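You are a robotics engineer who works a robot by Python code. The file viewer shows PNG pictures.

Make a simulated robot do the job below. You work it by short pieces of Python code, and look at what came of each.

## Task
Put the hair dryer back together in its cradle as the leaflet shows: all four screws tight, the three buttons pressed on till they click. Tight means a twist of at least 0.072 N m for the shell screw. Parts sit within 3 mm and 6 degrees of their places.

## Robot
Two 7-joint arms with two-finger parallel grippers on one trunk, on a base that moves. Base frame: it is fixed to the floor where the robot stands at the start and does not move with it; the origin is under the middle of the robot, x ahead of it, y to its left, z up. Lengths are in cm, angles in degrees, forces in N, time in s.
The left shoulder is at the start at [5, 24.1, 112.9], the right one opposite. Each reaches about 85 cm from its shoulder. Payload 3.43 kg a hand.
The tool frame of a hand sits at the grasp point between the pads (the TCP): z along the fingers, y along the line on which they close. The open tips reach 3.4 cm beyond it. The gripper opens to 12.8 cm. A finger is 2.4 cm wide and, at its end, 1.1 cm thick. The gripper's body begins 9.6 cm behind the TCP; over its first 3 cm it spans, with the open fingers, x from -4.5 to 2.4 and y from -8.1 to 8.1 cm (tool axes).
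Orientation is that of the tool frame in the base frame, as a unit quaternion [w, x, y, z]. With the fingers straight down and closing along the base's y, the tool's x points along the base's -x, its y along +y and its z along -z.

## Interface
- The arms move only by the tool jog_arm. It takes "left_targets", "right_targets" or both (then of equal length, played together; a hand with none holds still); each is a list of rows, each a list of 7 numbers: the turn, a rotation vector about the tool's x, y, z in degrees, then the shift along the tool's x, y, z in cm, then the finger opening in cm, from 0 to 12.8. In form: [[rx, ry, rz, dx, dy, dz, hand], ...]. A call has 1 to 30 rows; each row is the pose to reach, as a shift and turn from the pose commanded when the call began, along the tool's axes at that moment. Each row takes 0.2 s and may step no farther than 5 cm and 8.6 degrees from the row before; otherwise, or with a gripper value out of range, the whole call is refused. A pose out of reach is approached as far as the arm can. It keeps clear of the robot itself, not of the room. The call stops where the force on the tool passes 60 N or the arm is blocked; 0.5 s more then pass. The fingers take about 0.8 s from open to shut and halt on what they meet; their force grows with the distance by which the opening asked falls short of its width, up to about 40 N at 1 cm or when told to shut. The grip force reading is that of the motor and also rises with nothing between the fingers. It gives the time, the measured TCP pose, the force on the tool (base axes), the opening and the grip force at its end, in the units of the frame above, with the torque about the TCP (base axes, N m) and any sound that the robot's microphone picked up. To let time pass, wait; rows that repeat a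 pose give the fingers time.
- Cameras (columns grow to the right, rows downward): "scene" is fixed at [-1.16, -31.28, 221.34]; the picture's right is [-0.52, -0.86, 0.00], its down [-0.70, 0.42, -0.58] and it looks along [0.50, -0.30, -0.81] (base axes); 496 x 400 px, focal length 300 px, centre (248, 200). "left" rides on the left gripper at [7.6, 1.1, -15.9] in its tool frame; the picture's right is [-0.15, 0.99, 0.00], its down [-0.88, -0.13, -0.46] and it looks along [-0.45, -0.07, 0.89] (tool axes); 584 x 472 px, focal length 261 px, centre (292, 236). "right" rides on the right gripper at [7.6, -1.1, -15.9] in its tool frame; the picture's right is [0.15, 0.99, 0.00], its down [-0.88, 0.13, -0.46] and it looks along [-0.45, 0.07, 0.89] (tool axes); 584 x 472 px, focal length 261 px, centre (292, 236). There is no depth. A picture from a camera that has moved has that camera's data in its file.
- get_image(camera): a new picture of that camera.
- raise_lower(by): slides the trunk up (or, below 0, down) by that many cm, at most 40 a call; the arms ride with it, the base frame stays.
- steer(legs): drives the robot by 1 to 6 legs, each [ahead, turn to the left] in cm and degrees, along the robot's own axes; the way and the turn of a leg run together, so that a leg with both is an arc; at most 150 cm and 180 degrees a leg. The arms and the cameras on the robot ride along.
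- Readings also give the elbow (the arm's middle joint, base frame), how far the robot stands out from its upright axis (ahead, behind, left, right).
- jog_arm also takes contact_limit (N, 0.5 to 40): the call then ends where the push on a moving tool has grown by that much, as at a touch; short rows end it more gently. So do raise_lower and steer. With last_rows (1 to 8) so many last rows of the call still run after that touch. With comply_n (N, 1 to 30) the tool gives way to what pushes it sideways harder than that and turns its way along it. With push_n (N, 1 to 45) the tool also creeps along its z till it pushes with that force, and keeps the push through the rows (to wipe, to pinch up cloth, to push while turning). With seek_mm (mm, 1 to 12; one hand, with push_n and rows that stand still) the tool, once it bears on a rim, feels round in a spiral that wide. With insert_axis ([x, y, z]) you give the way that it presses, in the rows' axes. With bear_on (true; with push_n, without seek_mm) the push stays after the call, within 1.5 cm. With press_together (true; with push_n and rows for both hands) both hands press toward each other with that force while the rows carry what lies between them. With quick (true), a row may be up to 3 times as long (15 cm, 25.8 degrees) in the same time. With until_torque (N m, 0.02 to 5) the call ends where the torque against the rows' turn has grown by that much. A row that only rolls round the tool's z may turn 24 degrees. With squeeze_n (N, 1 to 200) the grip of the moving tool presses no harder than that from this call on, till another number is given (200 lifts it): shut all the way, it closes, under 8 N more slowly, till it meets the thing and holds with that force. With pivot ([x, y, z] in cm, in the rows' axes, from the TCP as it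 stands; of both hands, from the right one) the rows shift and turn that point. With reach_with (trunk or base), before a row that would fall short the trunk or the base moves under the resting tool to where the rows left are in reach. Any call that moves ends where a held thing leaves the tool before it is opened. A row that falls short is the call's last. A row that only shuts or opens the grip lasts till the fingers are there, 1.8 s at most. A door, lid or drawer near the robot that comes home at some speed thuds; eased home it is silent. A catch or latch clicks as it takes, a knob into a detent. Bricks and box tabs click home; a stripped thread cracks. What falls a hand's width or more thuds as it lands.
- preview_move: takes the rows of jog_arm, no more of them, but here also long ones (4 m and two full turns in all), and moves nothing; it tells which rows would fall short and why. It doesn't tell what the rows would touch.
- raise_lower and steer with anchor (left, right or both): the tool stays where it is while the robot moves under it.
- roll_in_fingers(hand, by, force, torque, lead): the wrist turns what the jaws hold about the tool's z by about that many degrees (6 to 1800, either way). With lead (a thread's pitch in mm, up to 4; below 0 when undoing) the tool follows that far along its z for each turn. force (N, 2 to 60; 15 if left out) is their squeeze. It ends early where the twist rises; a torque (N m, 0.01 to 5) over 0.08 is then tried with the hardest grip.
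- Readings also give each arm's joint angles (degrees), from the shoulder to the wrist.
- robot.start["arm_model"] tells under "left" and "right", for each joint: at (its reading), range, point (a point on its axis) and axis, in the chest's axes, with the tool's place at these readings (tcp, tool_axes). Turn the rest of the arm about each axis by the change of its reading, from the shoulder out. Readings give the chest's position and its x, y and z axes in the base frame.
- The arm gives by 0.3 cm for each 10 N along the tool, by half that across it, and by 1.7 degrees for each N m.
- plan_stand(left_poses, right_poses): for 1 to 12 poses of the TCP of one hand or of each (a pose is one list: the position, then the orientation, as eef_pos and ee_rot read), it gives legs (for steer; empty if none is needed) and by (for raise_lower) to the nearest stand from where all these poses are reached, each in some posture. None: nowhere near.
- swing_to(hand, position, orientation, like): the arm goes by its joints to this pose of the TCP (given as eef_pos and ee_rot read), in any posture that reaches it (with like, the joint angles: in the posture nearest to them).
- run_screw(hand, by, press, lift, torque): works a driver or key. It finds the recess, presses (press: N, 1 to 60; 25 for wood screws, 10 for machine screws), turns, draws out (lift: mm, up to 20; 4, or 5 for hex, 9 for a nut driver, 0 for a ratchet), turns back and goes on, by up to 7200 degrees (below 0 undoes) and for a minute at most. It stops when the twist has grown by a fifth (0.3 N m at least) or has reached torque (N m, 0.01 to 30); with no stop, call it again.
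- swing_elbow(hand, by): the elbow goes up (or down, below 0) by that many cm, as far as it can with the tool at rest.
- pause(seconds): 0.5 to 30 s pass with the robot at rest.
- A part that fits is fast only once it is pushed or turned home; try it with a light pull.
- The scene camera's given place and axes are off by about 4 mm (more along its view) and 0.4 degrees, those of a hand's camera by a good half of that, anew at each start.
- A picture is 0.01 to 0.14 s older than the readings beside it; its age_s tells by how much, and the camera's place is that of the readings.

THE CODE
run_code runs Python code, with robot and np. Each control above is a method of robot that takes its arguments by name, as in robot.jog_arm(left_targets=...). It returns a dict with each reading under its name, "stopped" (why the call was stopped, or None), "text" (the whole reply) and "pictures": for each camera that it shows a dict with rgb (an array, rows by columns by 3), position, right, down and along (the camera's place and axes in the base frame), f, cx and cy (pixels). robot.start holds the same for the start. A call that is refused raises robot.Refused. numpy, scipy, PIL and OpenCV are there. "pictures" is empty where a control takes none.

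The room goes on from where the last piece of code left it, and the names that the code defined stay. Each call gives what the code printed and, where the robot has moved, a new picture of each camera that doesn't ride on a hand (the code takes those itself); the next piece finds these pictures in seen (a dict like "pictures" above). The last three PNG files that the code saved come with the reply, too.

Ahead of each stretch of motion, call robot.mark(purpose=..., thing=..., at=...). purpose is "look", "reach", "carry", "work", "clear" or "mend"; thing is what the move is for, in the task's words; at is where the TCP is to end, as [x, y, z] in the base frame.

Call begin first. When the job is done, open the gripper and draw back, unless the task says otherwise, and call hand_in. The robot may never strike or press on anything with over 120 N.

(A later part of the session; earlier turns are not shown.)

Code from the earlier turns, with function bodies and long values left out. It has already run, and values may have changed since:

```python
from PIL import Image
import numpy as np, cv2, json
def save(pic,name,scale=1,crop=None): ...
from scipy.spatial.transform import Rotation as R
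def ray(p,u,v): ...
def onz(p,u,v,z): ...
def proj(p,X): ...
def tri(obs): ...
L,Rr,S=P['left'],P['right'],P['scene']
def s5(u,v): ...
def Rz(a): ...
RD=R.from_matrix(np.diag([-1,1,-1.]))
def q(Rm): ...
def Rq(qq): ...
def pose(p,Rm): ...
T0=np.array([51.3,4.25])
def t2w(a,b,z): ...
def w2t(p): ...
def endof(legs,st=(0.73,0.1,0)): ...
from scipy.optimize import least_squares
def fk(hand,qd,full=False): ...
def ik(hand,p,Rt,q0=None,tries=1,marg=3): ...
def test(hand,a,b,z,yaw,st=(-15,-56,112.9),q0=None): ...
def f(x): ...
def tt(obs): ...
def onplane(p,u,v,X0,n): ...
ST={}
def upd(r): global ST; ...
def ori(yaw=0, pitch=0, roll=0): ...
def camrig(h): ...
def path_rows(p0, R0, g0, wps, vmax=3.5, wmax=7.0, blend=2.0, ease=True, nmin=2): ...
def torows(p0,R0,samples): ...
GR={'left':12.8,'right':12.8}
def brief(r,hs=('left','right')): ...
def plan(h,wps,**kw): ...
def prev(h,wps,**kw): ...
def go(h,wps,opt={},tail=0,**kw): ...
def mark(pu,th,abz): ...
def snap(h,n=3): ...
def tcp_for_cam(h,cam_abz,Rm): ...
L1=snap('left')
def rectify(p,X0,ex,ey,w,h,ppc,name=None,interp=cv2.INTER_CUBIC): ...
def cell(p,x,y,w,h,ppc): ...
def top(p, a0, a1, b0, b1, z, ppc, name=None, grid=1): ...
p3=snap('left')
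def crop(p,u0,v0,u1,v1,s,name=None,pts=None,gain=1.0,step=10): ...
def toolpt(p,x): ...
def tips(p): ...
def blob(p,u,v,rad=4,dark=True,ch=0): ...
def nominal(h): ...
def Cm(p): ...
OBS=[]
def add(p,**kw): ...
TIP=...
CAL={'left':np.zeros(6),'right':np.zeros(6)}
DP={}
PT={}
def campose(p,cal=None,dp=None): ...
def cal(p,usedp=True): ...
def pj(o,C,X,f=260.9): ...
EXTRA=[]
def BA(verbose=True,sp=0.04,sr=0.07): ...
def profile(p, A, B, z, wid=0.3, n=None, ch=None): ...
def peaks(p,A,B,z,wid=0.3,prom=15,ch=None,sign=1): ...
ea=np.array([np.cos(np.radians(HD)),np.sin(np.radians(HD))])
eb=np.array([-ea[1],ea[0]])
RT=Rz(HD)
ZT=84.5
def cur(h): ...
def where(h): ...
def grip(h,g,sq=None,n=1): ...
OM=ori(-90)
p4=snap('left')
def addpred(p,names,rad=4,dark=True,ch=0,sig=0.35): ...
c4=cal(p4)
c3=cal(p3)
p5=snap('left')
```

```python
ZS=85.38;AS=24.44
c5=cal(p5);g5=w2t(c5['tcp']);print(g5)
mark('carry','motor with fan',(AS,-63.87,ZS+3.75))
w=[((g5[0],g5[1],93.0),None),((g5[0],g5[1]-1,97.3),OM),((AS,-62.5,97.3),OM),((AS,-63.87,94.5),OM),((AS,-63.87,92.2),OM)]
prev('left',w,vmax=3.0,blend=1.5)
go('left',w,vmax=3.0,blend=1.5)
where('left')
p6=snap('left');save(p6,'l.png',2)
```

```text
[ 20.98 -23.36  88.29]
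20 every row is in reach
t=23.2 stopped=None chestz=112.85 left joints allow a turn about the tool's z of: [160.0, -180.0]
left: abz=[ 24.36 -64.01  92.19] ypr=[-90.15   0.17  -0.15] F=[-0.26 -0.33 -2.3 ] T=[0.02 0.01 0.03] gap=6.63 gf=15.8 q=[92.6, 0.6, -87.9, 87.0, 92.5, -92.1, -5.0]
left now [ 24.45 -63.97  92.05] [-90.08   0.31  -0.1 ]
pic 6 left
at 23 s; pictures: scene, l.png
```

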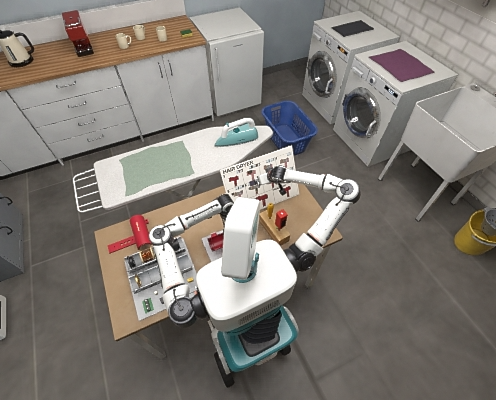

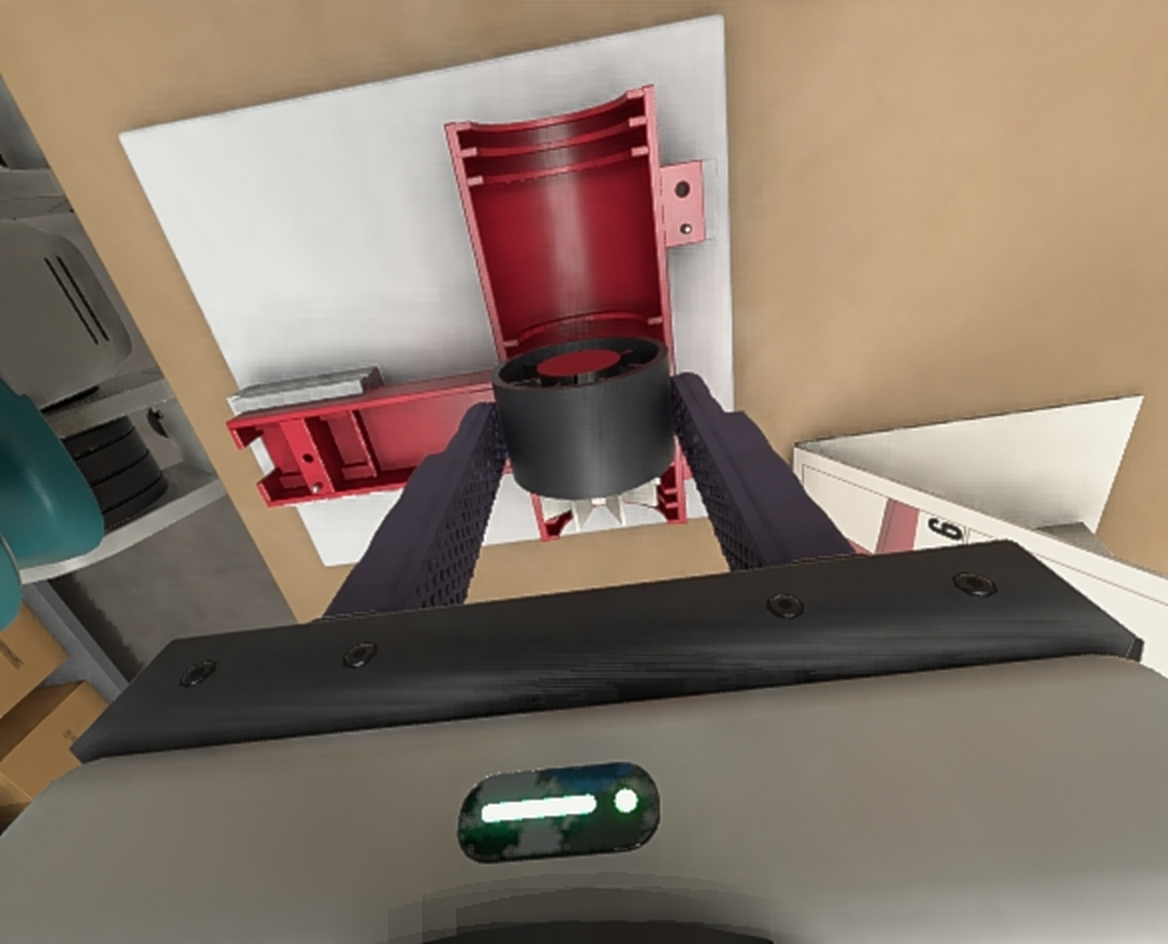

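```python
addpred(p6,['h4'],6);addpred(p6,['h2'],4.5)
BA(False)
for n in ['h1','h2','h3','h4']: print(n,w2t(PT[n]))
def tpose(c): return w2t(c['tcp']),(RT.inv()*R.from_matrix(c['Rt'])*RD.inv()).as_euler('ZYX',degrees=True)*[1,-1,1]
c6=cal(p6);c5=cal(p5);c0=cal(L1);print(tpose(c6),tpose(c5))
for z in (85.2,85.4):
  for a in (21.25,27.6):
    print(z,a,'p6',peaks(c6,(a,-52.5),(a,-63),z,0.08,20,ch=1));print('    L1',peaks(c0,(a,-52.5),(a,-73),z,0.08,20,ch=1))
  print(peaks(c6,(19,-60),(30,-60),z,0.3,20,ch=1),peaks(c6,(19,-55),(30,-55),z,0.1,20,ch=1))
def circ_tool(c,x,zc,r,yc=0,n=60,t0=0,t1=360):
    t=np.radians(np.linspace(t0,t1,n));X=np.stack([np.full(n,x),yc+r*np.sin(t),zc-r*np.cos(t)],1)
    return proj(c,c['tcp']+X@c['Rt'].T)
pts=np.vstack([circ_tool(c6,2.15,3.8,3.43,n=30),circ_tool(c6,-2.15,3.8,3.43,n=15,t0=-80,t1=80)])
Image.fromarray(np.hstack([crop(p5,235,150,350,275,6,pts=pts,gain=1.7),crop(p6,235,150,350,275,6,pts=pts,gain=1.7)])).save('a.png')
top(c6,6,31,-74,-52,ZS,50,'b.png')
```

```text
h4 [ 1.6 -1.9]; 
h2 [ 3.4 -2.2]; 
cost 15.2 n 52 L [-0.15  0.    0.08  0.24 -0.29  0.18] +- [0.08 0.05 0.11 0.11 0.13 0.07] 
R [ 0.05 -0.03  0.17  0.11 -0.01 -0.35] +- [0.16 0.16 0.16 0.17 0.16 0.17] tip [0.11 1.15 3.39]
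bad [] tips 0.45469056750198433
h1 [ 19.77 -65.6   84.99]
h2 [ 10.28 -65.61  84.88]
h3 [ 29.29 -68.79  85.05]
h4 [ 29.27 -56.75  84.99]
(array([ 24.4 , -63.98,  92.08]), array([-90.09,   0.32,  -0.14])) (array([ 20.98, -23.36,  88.29]), array([-89.66,  -0.03,   0.09]))
85.2 21.25 p6 [(-54.33, 0.23), (-55.26, 0.24), (-61.5, 0.21), (-62.21, 0.19)]
    L1 [(-54.32, 0.25), (-55.28, 0.29), (-61.58, 0.27), (-66.11, 0.26), (-68.6, 0.28), (-70.15, 0.29), (-71.0, 0.26), (-72.55, 0.7)]
85.2 27.6 p6 [(-53.5, 0.13), (-54.32, 0.25), (-55.25, 0.25), (-61.48, 0.25), (-62.36, 0.27)]
    L1 [(-54.32, 0.33), (-55.26, 0.27), (-61.57, 0.3), (-66.1, 0.31), (-68.6, 0.31), (-70.15, 0.29), (-70.99, 0.29), (-72.52, 0.74)]
[(21.0, 0.2), (24.49, 1.86), (28.25, 0.21)] [(20.99, 0.25), (24.62, 1.45), (28.27, 0.28)]
85.4 21.25 p6 [(-54.34, 0.23), (-55.27, 0.23), (-61.45, 0.21), (-62.16, 0.2)]
    L1 [(-54.33, 0.25), (-55.28, 0.29), (-61.55, 0.26), (-66.06, 0.26), (-68.54, 0.27), (-70.07, 0.29), (-70.92, 0.26), (-72.46, 0.7)]
85.4 27.6 p6 [(-53.53, 0.13), (-54.33, 0.25), (-55.26, 0.25), (-61.44, 0.25), (-62.32, 0.26)]
    L1 [(-54.33, 0.33), (-55.26, 0.27), (-61.54, 0.3), (-66.05, 0.31), (-68.53, 0.31), (-70.08, 0.29), (-70.91, 0.3), (-72.44, 0.75)]
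[(21.04, 0.2), (24.5, 1.84), (28.22, 0.21)] [(21.03, 0.25), (24.63, 1.44), (28.25, 0.27)]
at 23 s; pictures: a.png, b.png
```

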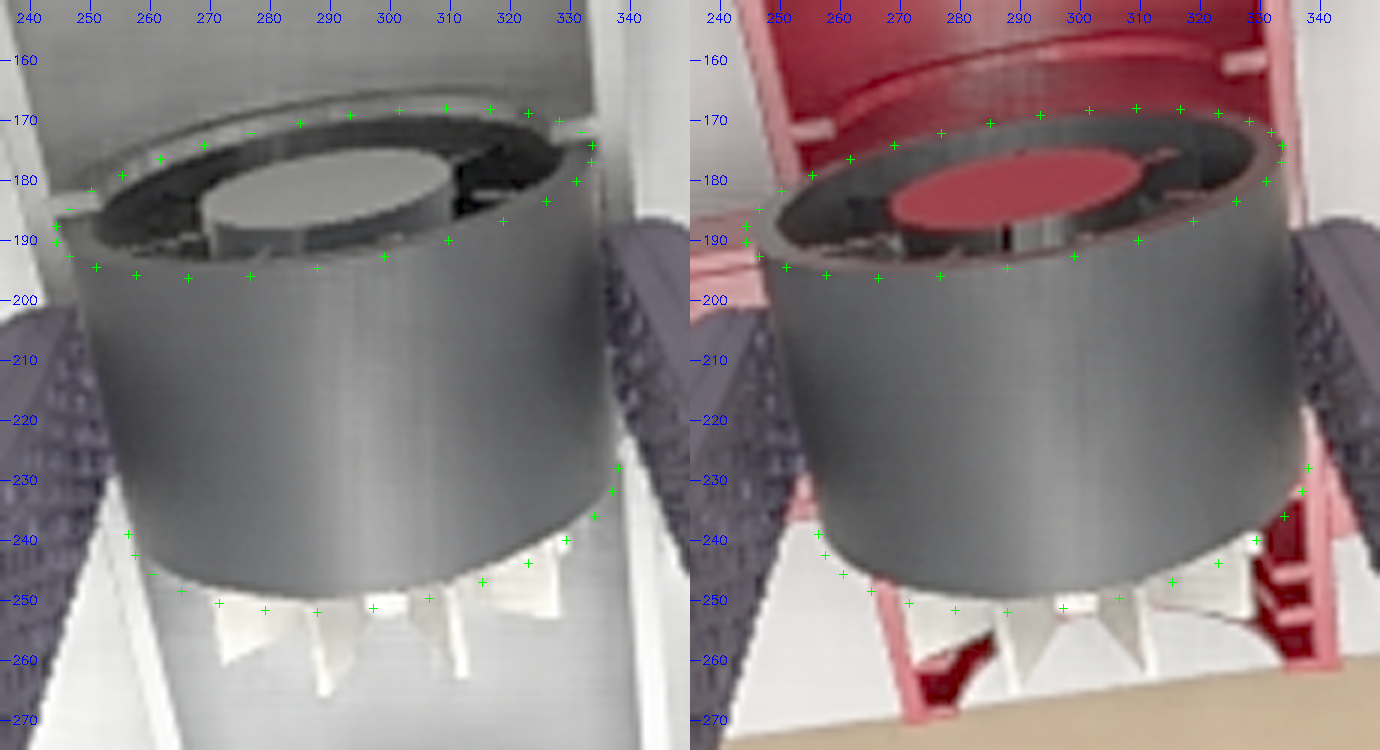

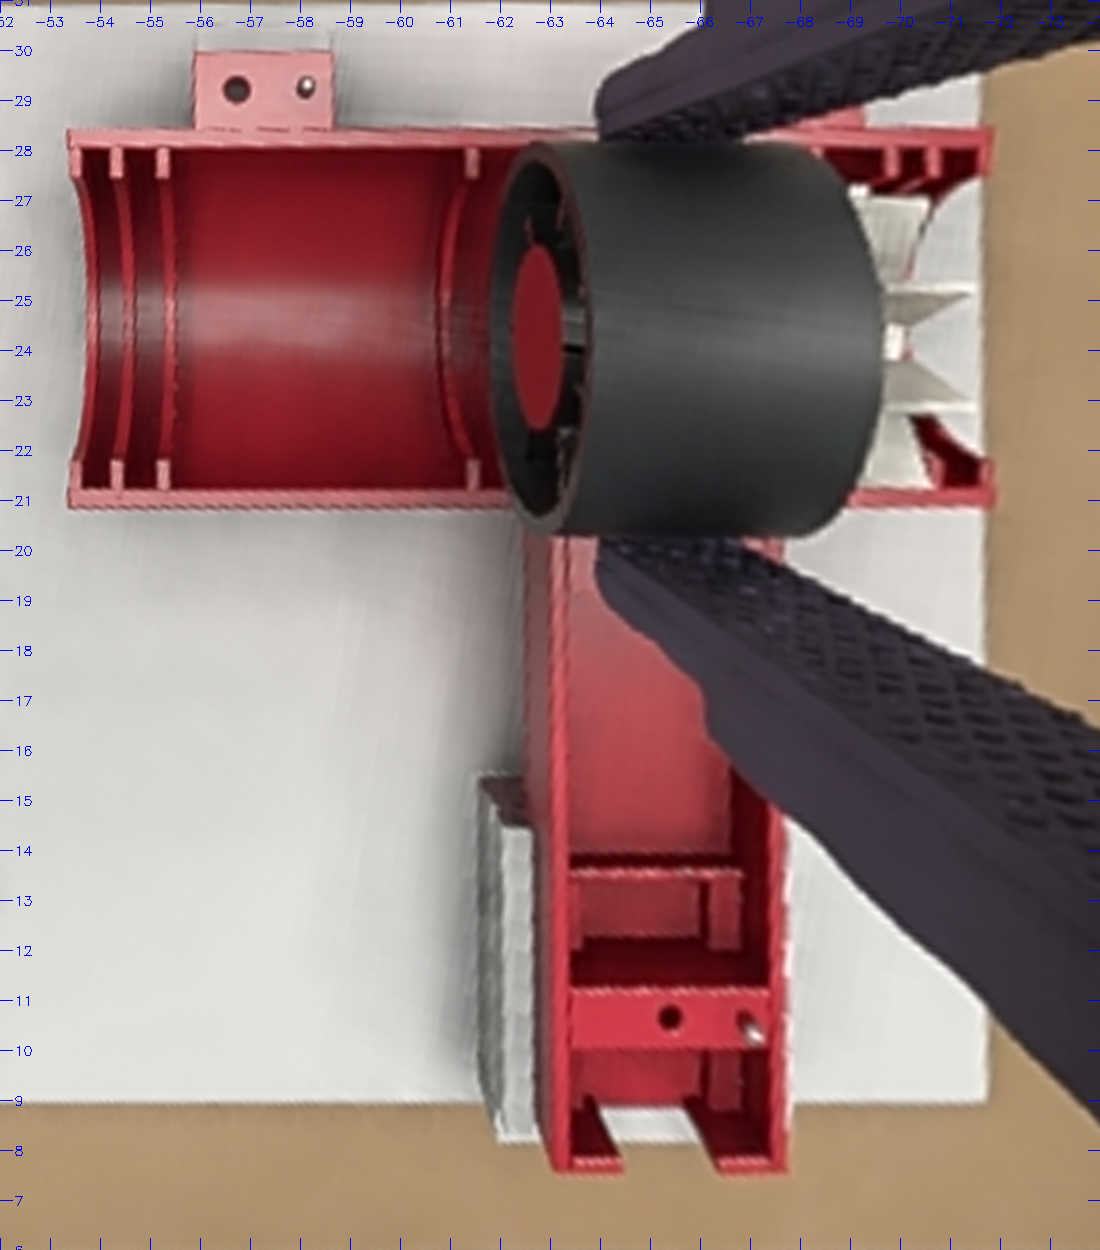

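```python
LN=[]  # (pic, plane, axis, name, u, v, sigma_cm)
PL={'shell':np.array([84.9,0.0]),'tray':np.array([84.5,0.0])}  # z, yaw(deg) about reference
REF={'shell':np.array([24.6,-62.0]),'tray':np.array([26.0,-26.0])}
LV={'r1':-54.32,'r2':-55.26,'r3':-61.6,'r4':-66.17,'r5':-68.68,'r6':-70.25,'r7':-71.1,'sn':20.93,'sf':28.3,
    't1':17.28,'t2':24.67,'t3':28.28,'t4':35.67,'g1':-15.53,'g2':-16.49,'m1':-21.03,'c1':-14.03,'hh1':-20.03}
def addline(p,plane,axis,name,at,wid=0.08,tol=0.3,ch=1,sig=0.025,prom=15):
    c=cal(p);z=PL[plane][0];x=LV[name]
    A,B=((at,x+0.55),(at,x-0.55)) if axis==1 else ((x-0.55,at),(x+0.55,at))
    if axis==0 and plane=='shell':
        # rim: use the inner edge against the dark bore
        ab,g=profile(c,A,B,z,wid,ch=1);d=np.gradient(g);d=-d if name=='sn' else d
        xs=ab[:,0];m=np.abs(xs-(x+(0.16 if name=='sn' else -0.16)))<0.3;k=np.argmax(d*m);w=np.clip(d-d[k]*.4,0,None)*(np.abs(xs-xs[k])<0.12)
        y=(xs*w).sum()/w.sum();name=name+'i';LV.setdefault(name,y)
    else:
        pk=[q_ for q_ in peaks(c,A,B,z,wid,prom,ch) if abs(q_[0]-x)<tol and q_[1]<0.5]
        if not pk: print('miss',p['id'],name,at);return
        y=min(pk,key=lambda q_:abs(q_[0]-x))[0]
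    u,v=proj(c,t2w(at,y,z) if axis==1 else t2w(y,at,z));LN.append((p,plane,axis,name,u,v,sig*np.linalg.norm(c['position']-t2w(*((at,y) if axis==1 else (y,at)),z))/22))
def BA(verbose=False,sp=0.04,sr=0.07):
    pics={};[pics.setdefault(o[0]['id'],o[0]) for o in OBS+LN];ids=list(pics)
    names=sorted({o[1] for o in OBS if sum(x[1]==o[1] for x in OBS)>1});ob=[o for o in OBS if o[1] in names]
    lns=sorted({o[3] for o in LN});pls=list(PL)
    X0=[PT[n] if n in PT else tri([(o[0],o[2],o[3]) for o in ob if o[1]==n])[0] for n in names]
    x0=np.r_[CAL['left'],CAL['right'],0.12,1.15,3.4,np.concatenate([DP.get(i,np.zeros(6)) for i in ids]),np.ravel(X0),np.concatenate([PL[k] for k in pls]),[LV[k] for k in lns]]
    i1=15+6*len(ids);i2=i1+3*len(names);i3=i2+2*len(pls)
    by={i:[k for k,o in enumerate(ob) if o[0]['id']==i] for i in ids};ni=np.array([names.index(o[1]) for o in ob]);uv=np.array([o[2:4] for o in ob]);sg=np.array([o[4] for o in ob])
    bl={i:[k for k,o in enumerate(LN) if o[0]['id']==i] for i in ids};lp=np.array([pls.index(o[1]) for o in LN]);lax=np.array([o[2] for o in LN]);li=np.array([lns.index(o[3]) for o in LN])
    ld=np.array([[(o[4]-292)/260.9,(o[5]-236)/260.9,1] for o in LN]);lsg=np.array([o[6] for o in LN]);lref=np.array([REF[o[1]] for o in LN])
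    NM={h:nominal(h) for h in('left','right')};base={}
    for i in ids:
        n0,N=NM[pics[i]['hand']];Rt=Cm(pics[i])@N.T;base[i]=(pics[i]['position']-Rt@n0,Rt)
    def f(x,parts=False):
        c={'left':x[:6],'right':x[6:12]};go_,w,zt=x[12:15];dp=x[15:i1].reshape(-1,6);X=x[i1:i2].reshape(-1,3);pl=x[i2:i3].reshape(-1,2);lv=x[i3:]
        M={h:(NM[h][0]+c[h][:3],R.from_rotvec(np.radians(c[h][3:])).as_matrix()@NM[h][1]) for h in c}
        dR=R.from_rotvec(np.radians(dp[:,3:])).as_matrix()
        e=np.zeros((len(ob),2));O=np.zeros((len(LN),3));Dd=np.zeros((len(LN),3))
        for j,i in enumerate(ids):
            Rt=dR[j]@base[i][1];m=M[pics[i]['hand']];o=base[i][0]+dp[j,:3]+Rt@m[0];C=Rt@m[1]
            if by[i]: e[by[i]]=pj(o,C,X[ni[by[i]]])-uv[by[i]]
            if bl[i]: O[bl[i]]=o;Dd[bl[i]]=ld[bl[i]]@C.T
        W=O+Dd*((pl[lp,0]-O[:,2])/Dd[:,2])[:,None];ab=np.stack([(W[:,:2]-T0)@ea,(W[:,:2]-T0)@eb],1)-lref;y=np.radians(pl[lp,1])
        ab=np.stack([ab[:,0]*np.cos(y)+ab[:,1]*np.sin(y),-ab[:,0]*np.sin(y)+ab[:,1]*np.cos(y)],1)+lref
        el=ab[np.arange(len(LN)),lax]-lv[li]
        et=[pj(*M[h],np.array([sx*w,sy*(g/2+go_),zt]))-[u,v] for h,g,sx,sy,u,v in TIP]
        if parts: return e,np.array(et),dp,X,el,pl,lv
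        D={n:X[k] for k,n in enumerate(names)};D.update({k:pl[j] for j,k in enumerate(pls)});D.update({k:lv[j] for j,k in enumerate(lns)})
        return np.r_[(e/sg[:,None]).ravel(),el/lsg,np.ravel(et)/0.5,x[:3]/.2,x[3:6]/.25,x[6:9]/.2,x[9:12]/.25,(go_-.15)/.15,(w-1.2)/.1,(zt-3.4)/.05,(dp[:,:3]/sp).ravel(),(dp[:,3:]/sr).ravel(),[fn(D) for fn in EXTRA]]
    s=least_squares(f,x0,loss='soft_l1',f_scale=2,max_nfev=25)
    x=s.x;e,et,dp,X,el,pl,lv=f(x,True);CAL['left']=x[:6];CAL['right']=x[6:12]
    sd=np.sqrt(np.diag(np.linalg.inv(s.jac.T@s.jac)))
    for j,i in enumerate(ids): DP[i]=dp[j]
    for k,n in enumerate(names): PT[n]=X[k]
    for j,k in enumerate(pls): PL[k]=pl[j]
    for j,k in enumerate(lns): LV[k]=float(lv[j])
    print('cost',round(s.cost,1),'n',len(ob),len(LN),'L',x[:6],'+-',sd[:6],'\nR',x[6:12],'+-',sd[6:12],'tip',x[12:15])
    print('bad',[(o[0]['id'],o[1],np.round(ee,1).tolist()) for o,ee in zip(ob,e) if np.abs(ee).max()>0.8],[(o[0]['id'],o[3],round(float(ee),2)) for o,ee in zip(LN,el) if abs(ee)>2*o[6]],'tips',round(np.abs(et).max(),2))
    print(PL,sd[i2:i3],{k:round(LV[k],2) for k in lns})
    if verbose:
        for k,n in enumerate(names): print(n,w2t(X[k]),sd[i1+3*k:][:3])
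        print({i:np.round(DP[i],2).tolist() for i in ids})
for at in (21.35,27.85):
    for n in ['r1','r2','r3']: addline(p6,'shell',1,n,at)
    for n in ['r1','r2','r3','r4','r5','r6','r7']: addline(L1,'shell',1,n,at)
for n in ['r6','r7']: addline(p6,'shell',1,n,27.85)
for b in (-56.2,-60.5):
    for n in ('sn','sf'): addline(p6,'shell',0,n,b,0.3)
for b in (-56.2,-60.5,-64,-67.5):
    for n in ('sn','sf'): addline(L1,'shell',0,n,b,0.3)
for p in (p3,p4,p5):
    for b in (-13.3,-19):
        for n in ('t1','t3','t4'): addline(p,'tray',0,n,b,0.3,ch=None)
    for at in (17.75,24.15):
        for n in ('g1','g2','m1'): addline(p,'tray',1,n,at,ch=None)
for b in (-28.5,-37):
    for n in ('t1','t4'): addline(L1,'tray',0,n,b,0.3,ch=None)
addline(L,'tray',0,'t1',-18.5,0.3,ch=None,sig=0.04)
OBS+=[(p5,o[1],*blob(p5,o[2],o[3],5.5,o[1]=='ulug',0 if o[1]=='ulug' else None),0.35) for o in OBS if o[0] is p4 and o[1]!='B1']
EXTRA[:]=[(lambda D,n=n:(D[n][2]-D['shell'][0])/0.02) for n in ['h1','h2','h3','h4']]
BA(True)
```

```text
cost 21.0 n 56 75 L [-0.16 -0.05  0.06  0.11 -0.27  0.16] +- [0.06 0.04 0.1  0.1  0.1  0.07] 
R [ 0.05 -0.02  0.18  0.13  0.03 -0.3 ] +- [0.16 0.16 0.16 0.17 0.15 0.15] tip [0.11 1.15 3.39]
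bad [] [] tips 0.41
{'shell': array([84.83,  0.11]), 'tray': array([84.47,  0.07])} [0.15 0.13 0.13 0.09] {'g1': -15.52, 'g2': -16.47, 'm1': -21.02, 'r1': -54.27, 'r2': -55.22, 'r3': -61.58, 'r4': -66.15, 'r5': -68.66, 'r6': -70.2, 'r7': -71.05, 'sfi': 28.12, 'sni': 21.06, 't1': 17.33, 't3': 28.32, 't4': 35.71}
B1 [ 13.1  -21.76  82.7 ] [0.05 0.05 0.14]
B2 [ 12.71 -30.33  82.75] [0.07 0.08 0.17]
B3 [ 12.4  -34.16  82.79] [0.07 0.09 0.17]
h1 [ 19.78 -65.58  84.83] [0.06 0.06 0.15]
h2 [ 10.27 -65.6   84.83] [0.07 0.06 0.15]
h3 [ 29.33 -68.78  84.83] [0.06 0.07 0.15]
h4 [ 29.29 -56.74  84.83] [0.05 0.05 0.15]
pin1 [  7.53 -16.75  82.78] [0.05 0.04 0.12]
pin2 [  9.43 -16.74  82.74] [0.05 0.04 0.12]
pin3 [ 11.29 -16.74  82.67] [0.05 0.04 0.12]
trNR [  4.71 -42.2   80.54] [0.12 0.15 0.24]
ub1 [ 46.48 -15.69  80.72] [0.09 0.07 0.17]
ub2 [ 46.44 -13.79  80.75] [0.09 0.07 0.17]
ub3 [ 46.41 -11.89  80.74] [0.09 0.07 0.18]
uh1 [ 46.49 -17.75  80.75] [0.08 0.07 0.17]
ulug [ 43.42 -27.28  80.74] [0.06 0.06 0.14]
yFL [ 13.33 -37.25  82.08] [0.06 0.07 0.13]
yFR [ 13.05 -39.78  82.23] [0.05 0.07 0.13]
yNL [ 11.84 -37.11  82.  ] [0.08 0.13 0.2 ]
yNR [ 11.55 -39.42  82.44] [0.08 0.14 0.2 ]
{0: [0.06, 0.03, -0.1, -0.01, -0.05, 0.04], 3: [0.02, 0.03, 0.04, 0.02, -0.04, -0.01], 'L0': [-0.01, -0.02, 0.0, -0.05, 0.02, -0.02], 'R0': [-0.01, 0.03, 0.01, 0.06, 0.01, 0.04], 1: [0.01, -0.03, -0.01, -0.07, -0.0, -0.02], 4: [0.0, -0.01, -0.02, -0.0, 0.0, -0.0], 6: [-0.07, -0.01, 0.05, -0.01, 0.01, -0.01], 5: [0.0, -0.01, 0.01, -0.0, -0.02, -0.01]}
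at 23 s; pictures: none, as the robot has not moved
```

```python
def shell_ab(a,b):
    y=np.radians(PL['shell'][1]);d=np.array([a,b])-REF['shell']
    return REF['shell']+np.array([d[0]*np.cos(y)-d[1]*np.sin(y),d[0]*np.sin(y)+d[1]*np.cos(y)])
def tray_ab(a,b):
    y=np.radians(PL['tray'][1]);d=np.array([a,b])-REF['tray']
    return REF['tray']+np.array([d[0]*np.cos(y)-d[1]*np.sin(y),d[0]*np.sin(y)+d[1]*np.cos(y)])
def goc(c,h,wps,opt={},tail=0,**kw):
    # plan from the refined pose of picture c (robot has not moved since)
    global cur
    old=cur;cur=lambda hh:(c['tcp'],R.from_matrix(c['Rt']))
    try: return go(h,wps,opt,tail,**kw)
    finally: cur=old
def relshell(p,ribs=('r1','r2'),bs=(-56.2,),show=True):
    # offset (da,db) of the shell as seen in this picture from the fitted model
    c=cal(p,False);z=PL['shell'][0];db=[];da=[]
    for at in (21.35,27.85):
        for n in ribs:
            x=shell_ab(at,LV[n])[1];pk=[q_[0] for q_ in peaks(c,(at,x+.55),(at,x-.55),z,0.08,15,1) if abs(q_[0]-x)<0.3 and q_[1]<0.5]
            if pk: db.append(min(pk,key=lambda v:abs(v-x))-x)
    for b in bs:
        for n,s in (('sni',-1),('sfi',1)):
            x=shell_ab(LV[n],b)[0];ab,g=profile(c,(x-.5,b),(x+.5,b),z,0.2,ch=1);d=np.gradient(g)*s;xs=ab[:,0]
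            k=np.argmax(d*(np.abs(xs-x)<0.3));w=np.clip(d-d[k]*.4,0,None)*(np.abs(xs-xs[k])<0.12);da.append((xs*w).sum()/w.sum()-x)
    t,e=tpose(c);off=np.array([np.median(da),np.median(db),0]) if db else np.zeros(3)
    if show: print('da',np.array(da),'db',np.array(db),'tcp rel. shell model',t-off,e)
    c['tcp']=t2w(*(t-off));return c
c5=cal(p5);c6=cal(p6);g5=tpose(c5)[0];print(tpose(c5),tpose(c6))
off=g5[1]-tray_ab(21,LV['m1'])[1];print(off,g5[0]-tray_ab(21.02,-23)[0])
AS=(LV['sni']+LV['sfi'])/2;ZS=PL['shell'][0];ZT=PL['tray'][0]
tgt=[*shell_ab(AS,LV['r3']+off),ZS+g5[2]-ZT];print(tgt)
OS=ori(-89.8)
goc(c6,'left',[((tgt[0],tgt[1],tgt[2]+2.15),OS)],nmin=3,tail=1)
p7=snap('left');c7=relshell(p7,('r1','r2','r3'),(-56.2,-60))
```

```text
(array([ 20.99, -23.37,  88.3 ]), array([-89.68,  -0.03,   0.12])) (array([ 24.38, -63.98,  92.1 ]), array([-90.09,   0.32,  -0.12]))
-2.3447559145113743 -0.028513492284599096
[np.float64(24.595774582541804), np.float64(-63.925695976446804), np.float64(88.66353455301466)]
t=24.1 stopped=None chestz=112.85 left joints allow a turn about the tool's z of: [160.0, -180.0]
left: abz=[ 24.66 -63.83  90.78] ypr=[-89.74  -0.32  -0.02] F=[-0.11 -0.72 -2.  ] T=[-0.    0.02  0.04] gap=6.63 gf=15.9 q=[91.4, 0.4, -89.0, 86.5, 91.3, -91.3, -4.9]
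pic 7 left
da [0.08 0.09 0.09 0.09] db [0.13 0.13 0.12 0.14 0.12 0.12] tcp rel. shell model [ 24.58 -63.93  90.76] [-89.59  -0.37   0.09]
at 24 s; pictures: scene
```

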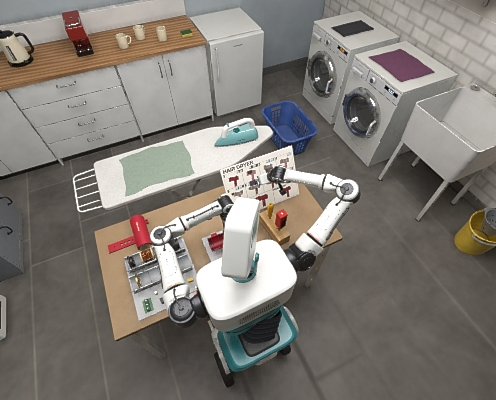

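```python
def dz(h,d,lim=None,n=None,g=None,extra={}):
    # straight vertical move by d (negative = down), relative to the commanded pose
    t,Rm=cur(h);v=Rm.inv().apply([0,0,d]);n=n or max(2,int(np.ceil(abs(d)/0.35)))
    g=GR[h] if g is None else g
    rows=[[0,0,0,*map(float,v*(i+1)/n),g] for i in range(n)]
    opt=dict(extra);
    if lim: opt['contact_limit']=lim
    r=upd(robot.jog_arm(**{h+'_targets':rows},**opt));GR[h]=g;brief(r,(h,));return r
dz('left',-2.25,4)
p8=snap('left');c8=relshell(p8,('r1','r2','r3'),(-56.2,-60));save(p8,'l.png',2)
```

```text
t=26.5 stopped=stopped in row 7 (left hand): the force on the tool changed by as much as was asked; the commanded pose now lies on the row's line, as far along as the tool got chestz=112.84 left joints allow a turn about the tool's z of: [160.0, -180.0]|stopped in row 7 (left hand): the force on the tool changed by as much as was asked; the commanded pose now lies on the row's line, as far along as the tool got
left: abz=[ 24.59 -63.9   88.7 ] ypr=[-89.74  -0.25   0.07] F=[ 0.45  0.46 -0.8 ] T=[-0.05 -0.02 -0.03] gap=6.63 gf=15.7 q=[89.3, 0.4, -90.5, 86.6, 89.2, -89.6, -4.8]
pic 8 left
da [-0.09 -0.07 -0.08 -0.07] db [-0.04 -0.05 -0.05 -0.04 -0.05 -0.04] tcp rel. shell model [ 24.57 -63.95  88.66] [-89.57  -0.2    0.05]
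at 27 s; pictures: scene, l.png
```

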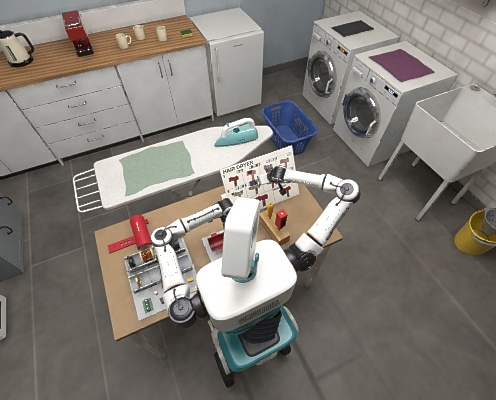

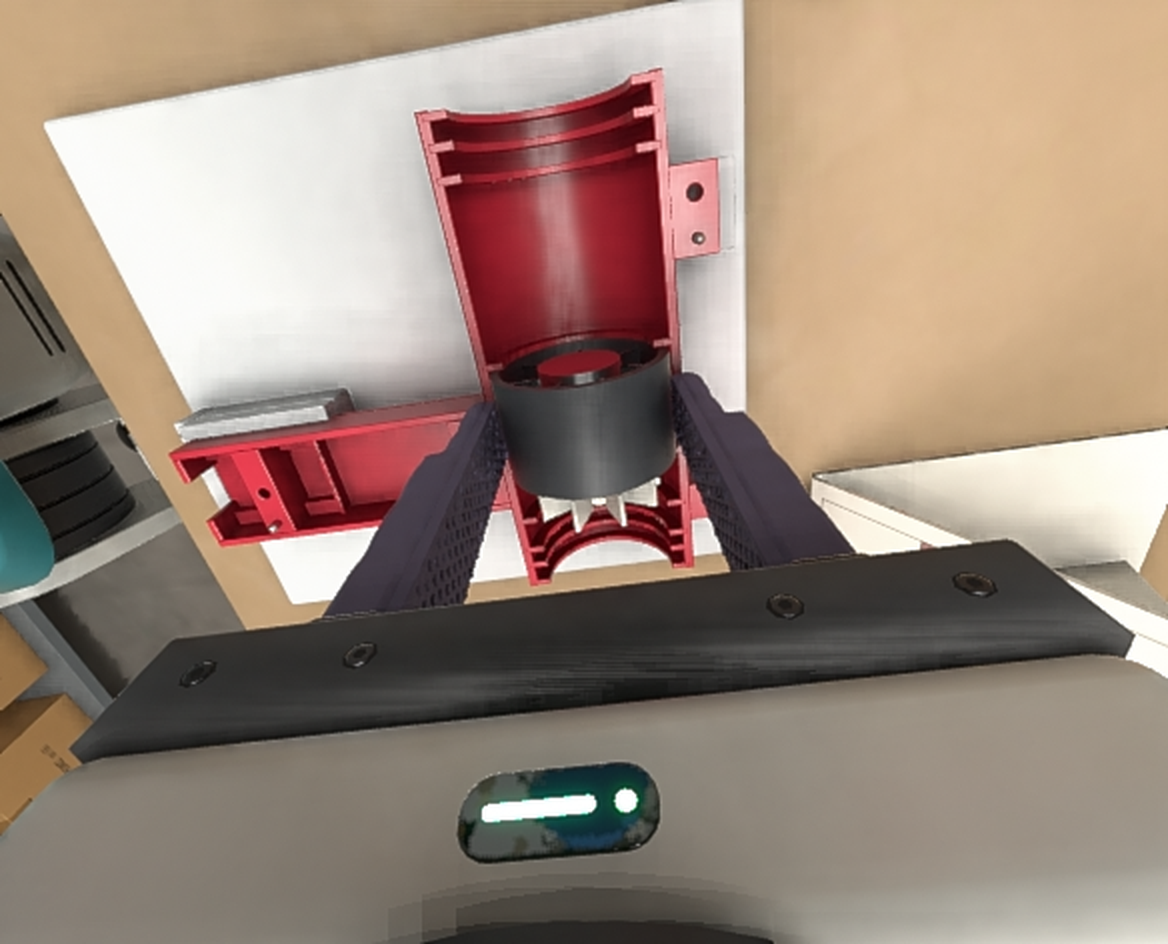

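```python
def release_and_go(h,gopen,wps,thing,nxt,**kw):
    t=w2t(cur(h)[0]);mark('clear',thing,(t[0],t[1],t[2]+4))
    grip(h,gopen)
    mark('reach',nxt,wps[-1][0])
    return go(h,wps,**kw)
def reltray(p,lines=('t3','t4'),bs=(-17.5,),ribs=('hh1',),ats=(28.75,35.25),show=True):
    c=cal(p,False);z=PL['tray'][0];db=[];da=[]
    for at in ats:
        for n in ribs:
            x=tray_ab(at,LV[n])[1];pk=[q_[0] for q_ in peaks(c,(at,x+.55),(at,x-.55),z,0.08,15) if abs(q_[0]-x)<0.3 and q_[1]<0.45]
            if pk: db.append(min(pk,key=lambda v:abs(v-x))-x)
    for b in bs:
        for n in lines:
            x=tray_ab(LV[n],b)[0];pk=[q_[0] for q_ in peaks(c,(x-.55,b),(x+.55,b),z,0.25,15) if abs(q_[0]-x)<0.3 and q_[1]<0.5]
            if pk: da.append(min(pk,key=lambda v:abs(v-x))-x)
    t,e=tpose(c);off=np.array([np.median(da) if da else 0,np.median(db) if db else 0,0])
    if show: print('da',np.array(da),'db',np.array(db),'tcp rel. tray model',t-off,e)
    c['tcp']=t2w(*(t-off));return c
LV['t2']=24.71;LV['hh1']=-20.02
AF=(LV['t3']+LV['t4'])/2;AN=(LV['t1']+LV['t2'])/2;ZG=ZT+3.8
hb=LV['hh1']-(LV['r2']-LV['r3'])/2
w=[((24.6,-63.9,93.5),None),((25.5,-60,95),OM),((AF,hb-3,95),OM),((AF,hb,92.5),OM),((AF,hb,ZG),OM)]
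release_and_go('left',8.6,w,'motor with fan','heater',vmax=3.5,blend=1.5)
p9=snap('left');c9=reltray(p9);save(p9,'l.png',2)
```

```text
t=27.3 stopped=None chestz=112.85 left joints allow a turn about the tool's z of: [160.0, -180.0]
left: abz=[ 24.52 -64.02  88.72] ypr=[-89.74  -0.25   0.07] F=[-0.02  0.2   0.  ] T=[0.01 0.04 0.05] gap=8.62 gf=0.1 q=[89.3, 0.2, -90.5, 86.5, 89.2, -89.6, -4.7]
t=31.1 stopped=None chestz=112.98 left joints allow a turn about the tool's z of: [110.0, -220.0]
left: abz=[ 32.28 -22.94  88.49] ypr=[-90.31  -0.08  -0.09] F=[ 0.5   0.06 -0.1 ] T=[-0.02 -0.02  0.03] gap=8.62 gf=0.1 q=[86.8, 57.7, -87.1, 93.5, 88.3, -90.5, -55.9]
pic 9 left
da [0.14 0.17] db [0.05 0.05] tcp rel. tray model [ 32.25 -22.91  88.44] [-90.18  -0.09  -0.2 ]
at 31 s; pictures: scene, l.png
```

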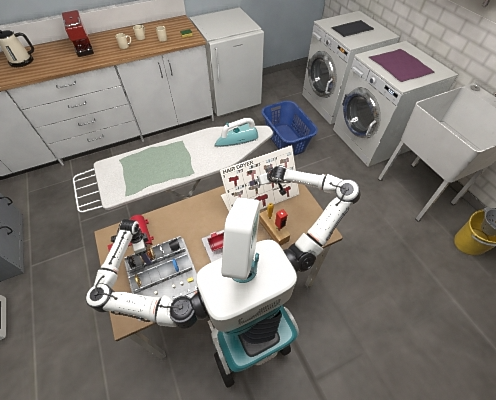

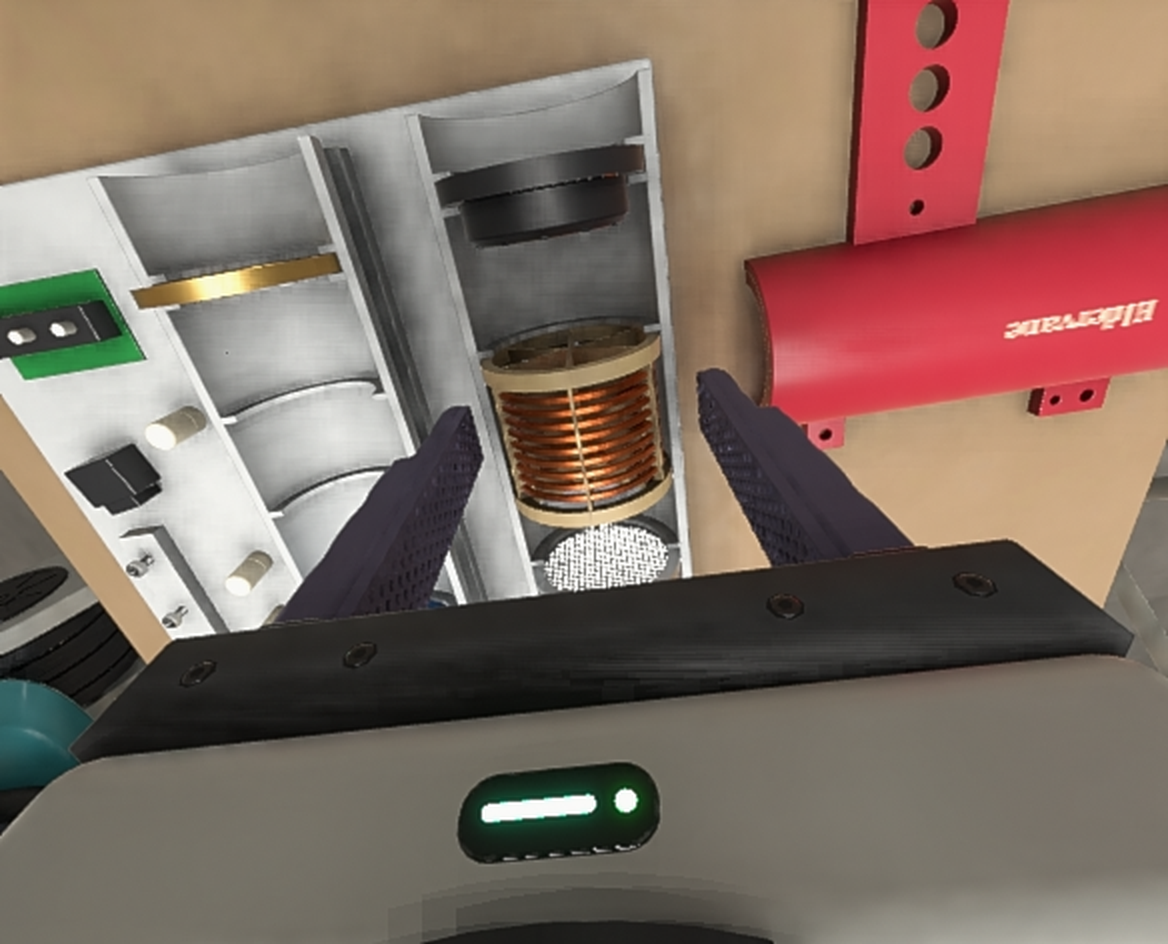

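```python
CMDR={}   # filtered estimate of the commanded orientation
def plan(h,wps,**kw):
    p0,R0=cur(h)
    if h in CMDR: R0=CMDR[h]*R.from_rotvec(0.35*(CMDR[h].inv()*R0).as_rotvec())
    w=[];g=GR[h];Rl=R0
    for x in wps:
        Rl=x[1] if len(x)>1 and x[1] is not None else Rl
        g=x[2] if len(x)>2 and x[2] is not None else g
        w.append((t2w(*x[0]),Rl,g))
    plan.last=Rl
    return torows(p0,R0,path_rows(p0,R0,GR[h],w,**kw)),g
def go(h,wps,opt={},tail=0,**kw):
    rows,g=plan(h,wps,**kw);rows+= [rows[-1]]*tail
    assert len(rows)<=30,len(rows)
    r=upd(robot.jog_arm(**{h+'_targets':rows},**opt));GR[h]=g
    if r['stopped'] and max(np.abs(np.array(rows)[:,:3]).max(0))>1: CMDR.pop(h,None)
    else: CMDR[h]=plan.last
    brief(r,(h,));return r
OG=ori(-89.93)
goc(c9,'left',[((AF,hb,ZG),OG,7.5)],nmin=3)
p10=snap('left');c10=reltray(p10)
grip('left',0,sq=18)
p11=snap('left');c11=reltray(p11);save(p11,'l.png',2)
```

```text
t=32.1 stopped=None chestz=112.97 left joints allow a turn about the tool's z of: [110.0, -220.0]
left: abz=[ 31.97 -23.29  88.35] ypr=[-90.31  -0.15  -0.17] F=[-0.66 -1.19  0.3 ] T=[ 0.01 -0.02 -0.01] gap=7.53 gf=0.0 q=[86.5, 57.8, -87.0, 94.5, 88.1, -90.4, -54.9]
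pic 10 left
da [0.06 0.03] db [0.06 0.07] tcp rel. tray model [ 31.98 -23.33  88.17] [-90.21  -0.24  -0.24]
t=32.8 stopped=None chestz=112.97 left joints allow a turn about the tool's z of: [110.0, -220.0]
left: abz=[ 31.99 -23.29  88.35] ypr=[-90.31  -0.08  -0.09] F=[0.3  0.84 0.5 ] T=[-0.01 -0.03  0.02] gap=6.63 gf=10.7 q=[86.5, 57.8, -87.0, 94.5, 88.1, -90.4, -54.9]
pic 11 left
da [0.07 0.03] db [0.04 0.05] tcp rel. tray model [ 32.   -23.3   88.18] [-90.17  -0.22  -0.2 ]
at 33 s; pictures: scene, l.png
```

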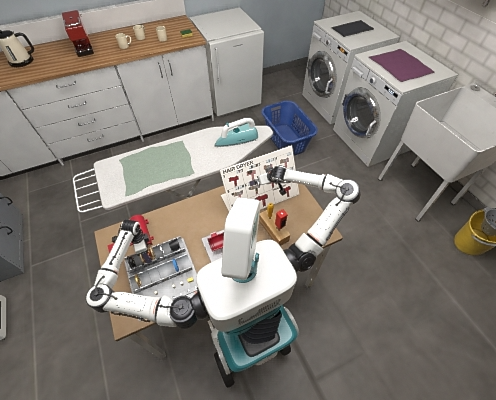

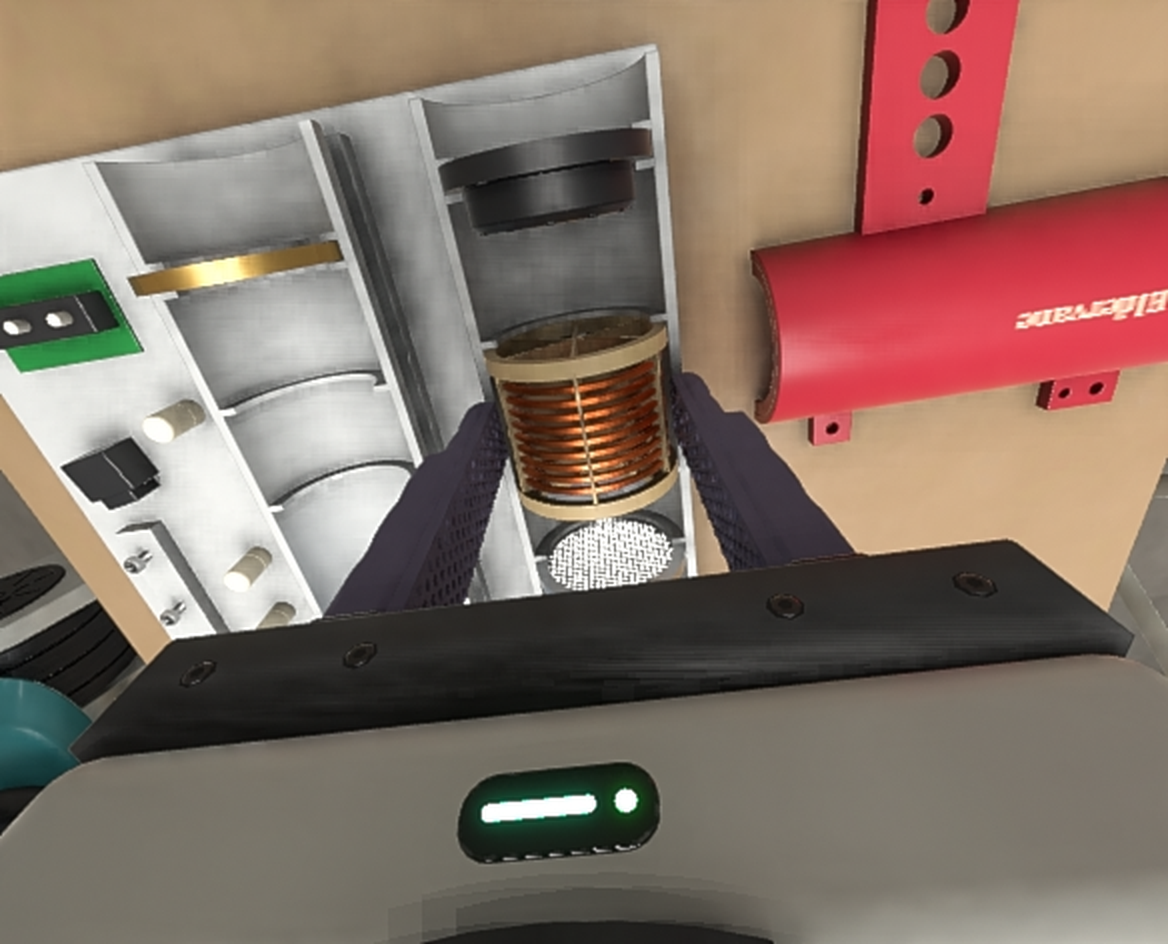

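```python
def carry(thing,g,tb,bias=0.0,h=2.6,zc=97.0,yaw=-89.9):
    zs=ZS+g[2]-ZT;a,b=shell_ab(AS,tb);O=ori(yaw)
    mark('carry',thing,(a,b,zs))
    w=[((g[0],g[1],g[2]+4.5),None),((g[0],g[1]-1,zc),O),((a,b+bias+1.2,zc),O),((a,b+bias,zc-2.5),O),((a,b+bias,zs+h),O)]
    go('left',w,vmax=3.2,blend=1.5)
    return np.array([a,b,zs])
def avgz(c):
    t=w2t(c['tcp']);t[2]=(t[2]+w2t(np.array(ST[c['hand']+'_eef_pos']))[2])/2;c['tcp']=t2w(*t);return t
g=avgz(c11);off=g[1]-LV['hh1'];print(g,off)
tgt=carry('heater',g,LV['r2']+off,0.3)
p12=snap('left');c12=relshell(p12);print(tgt,avgz(c12));save(p12,'l.png',2)
Image.fromarray(np.hstack([crop(p11,235,140,350,275,6,gain=1.3),crop(p12,235,140,350,275,6,gain=1.3)])).save('a.png')
```

```text
[ 32.   -23.3   88.26] -3.283572610191481
t=36.6 stopped=None chestz=112.97 left joints allow a turn about the tool's z of: [160.0, -180.0]
left: abz=[ 24.49 -58.32  91.23] ypr=[-90.31  -0.08  -0.09] F=[ 0.22  0.63 -1.  ] T=[ 0.01  0.   -0.01] gap=6.6 gf=15.6 q=[91.2, 10.6, -88.0, 96.2, 91.6, -92.2, -5.9]
pic 12 left
da [-0.15 -0.02] db [-0.04 -0.02 -0.04 -0.04] tcp rel. shell model [ 24.54 -58.29  91.3 ] [-90.14  -0.19  -0.18]
[ 24.59 -58.5   88.62] [ 24.54 -58.29  91.26]
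at 37 s; pictures: scene, l.png, a.png
```

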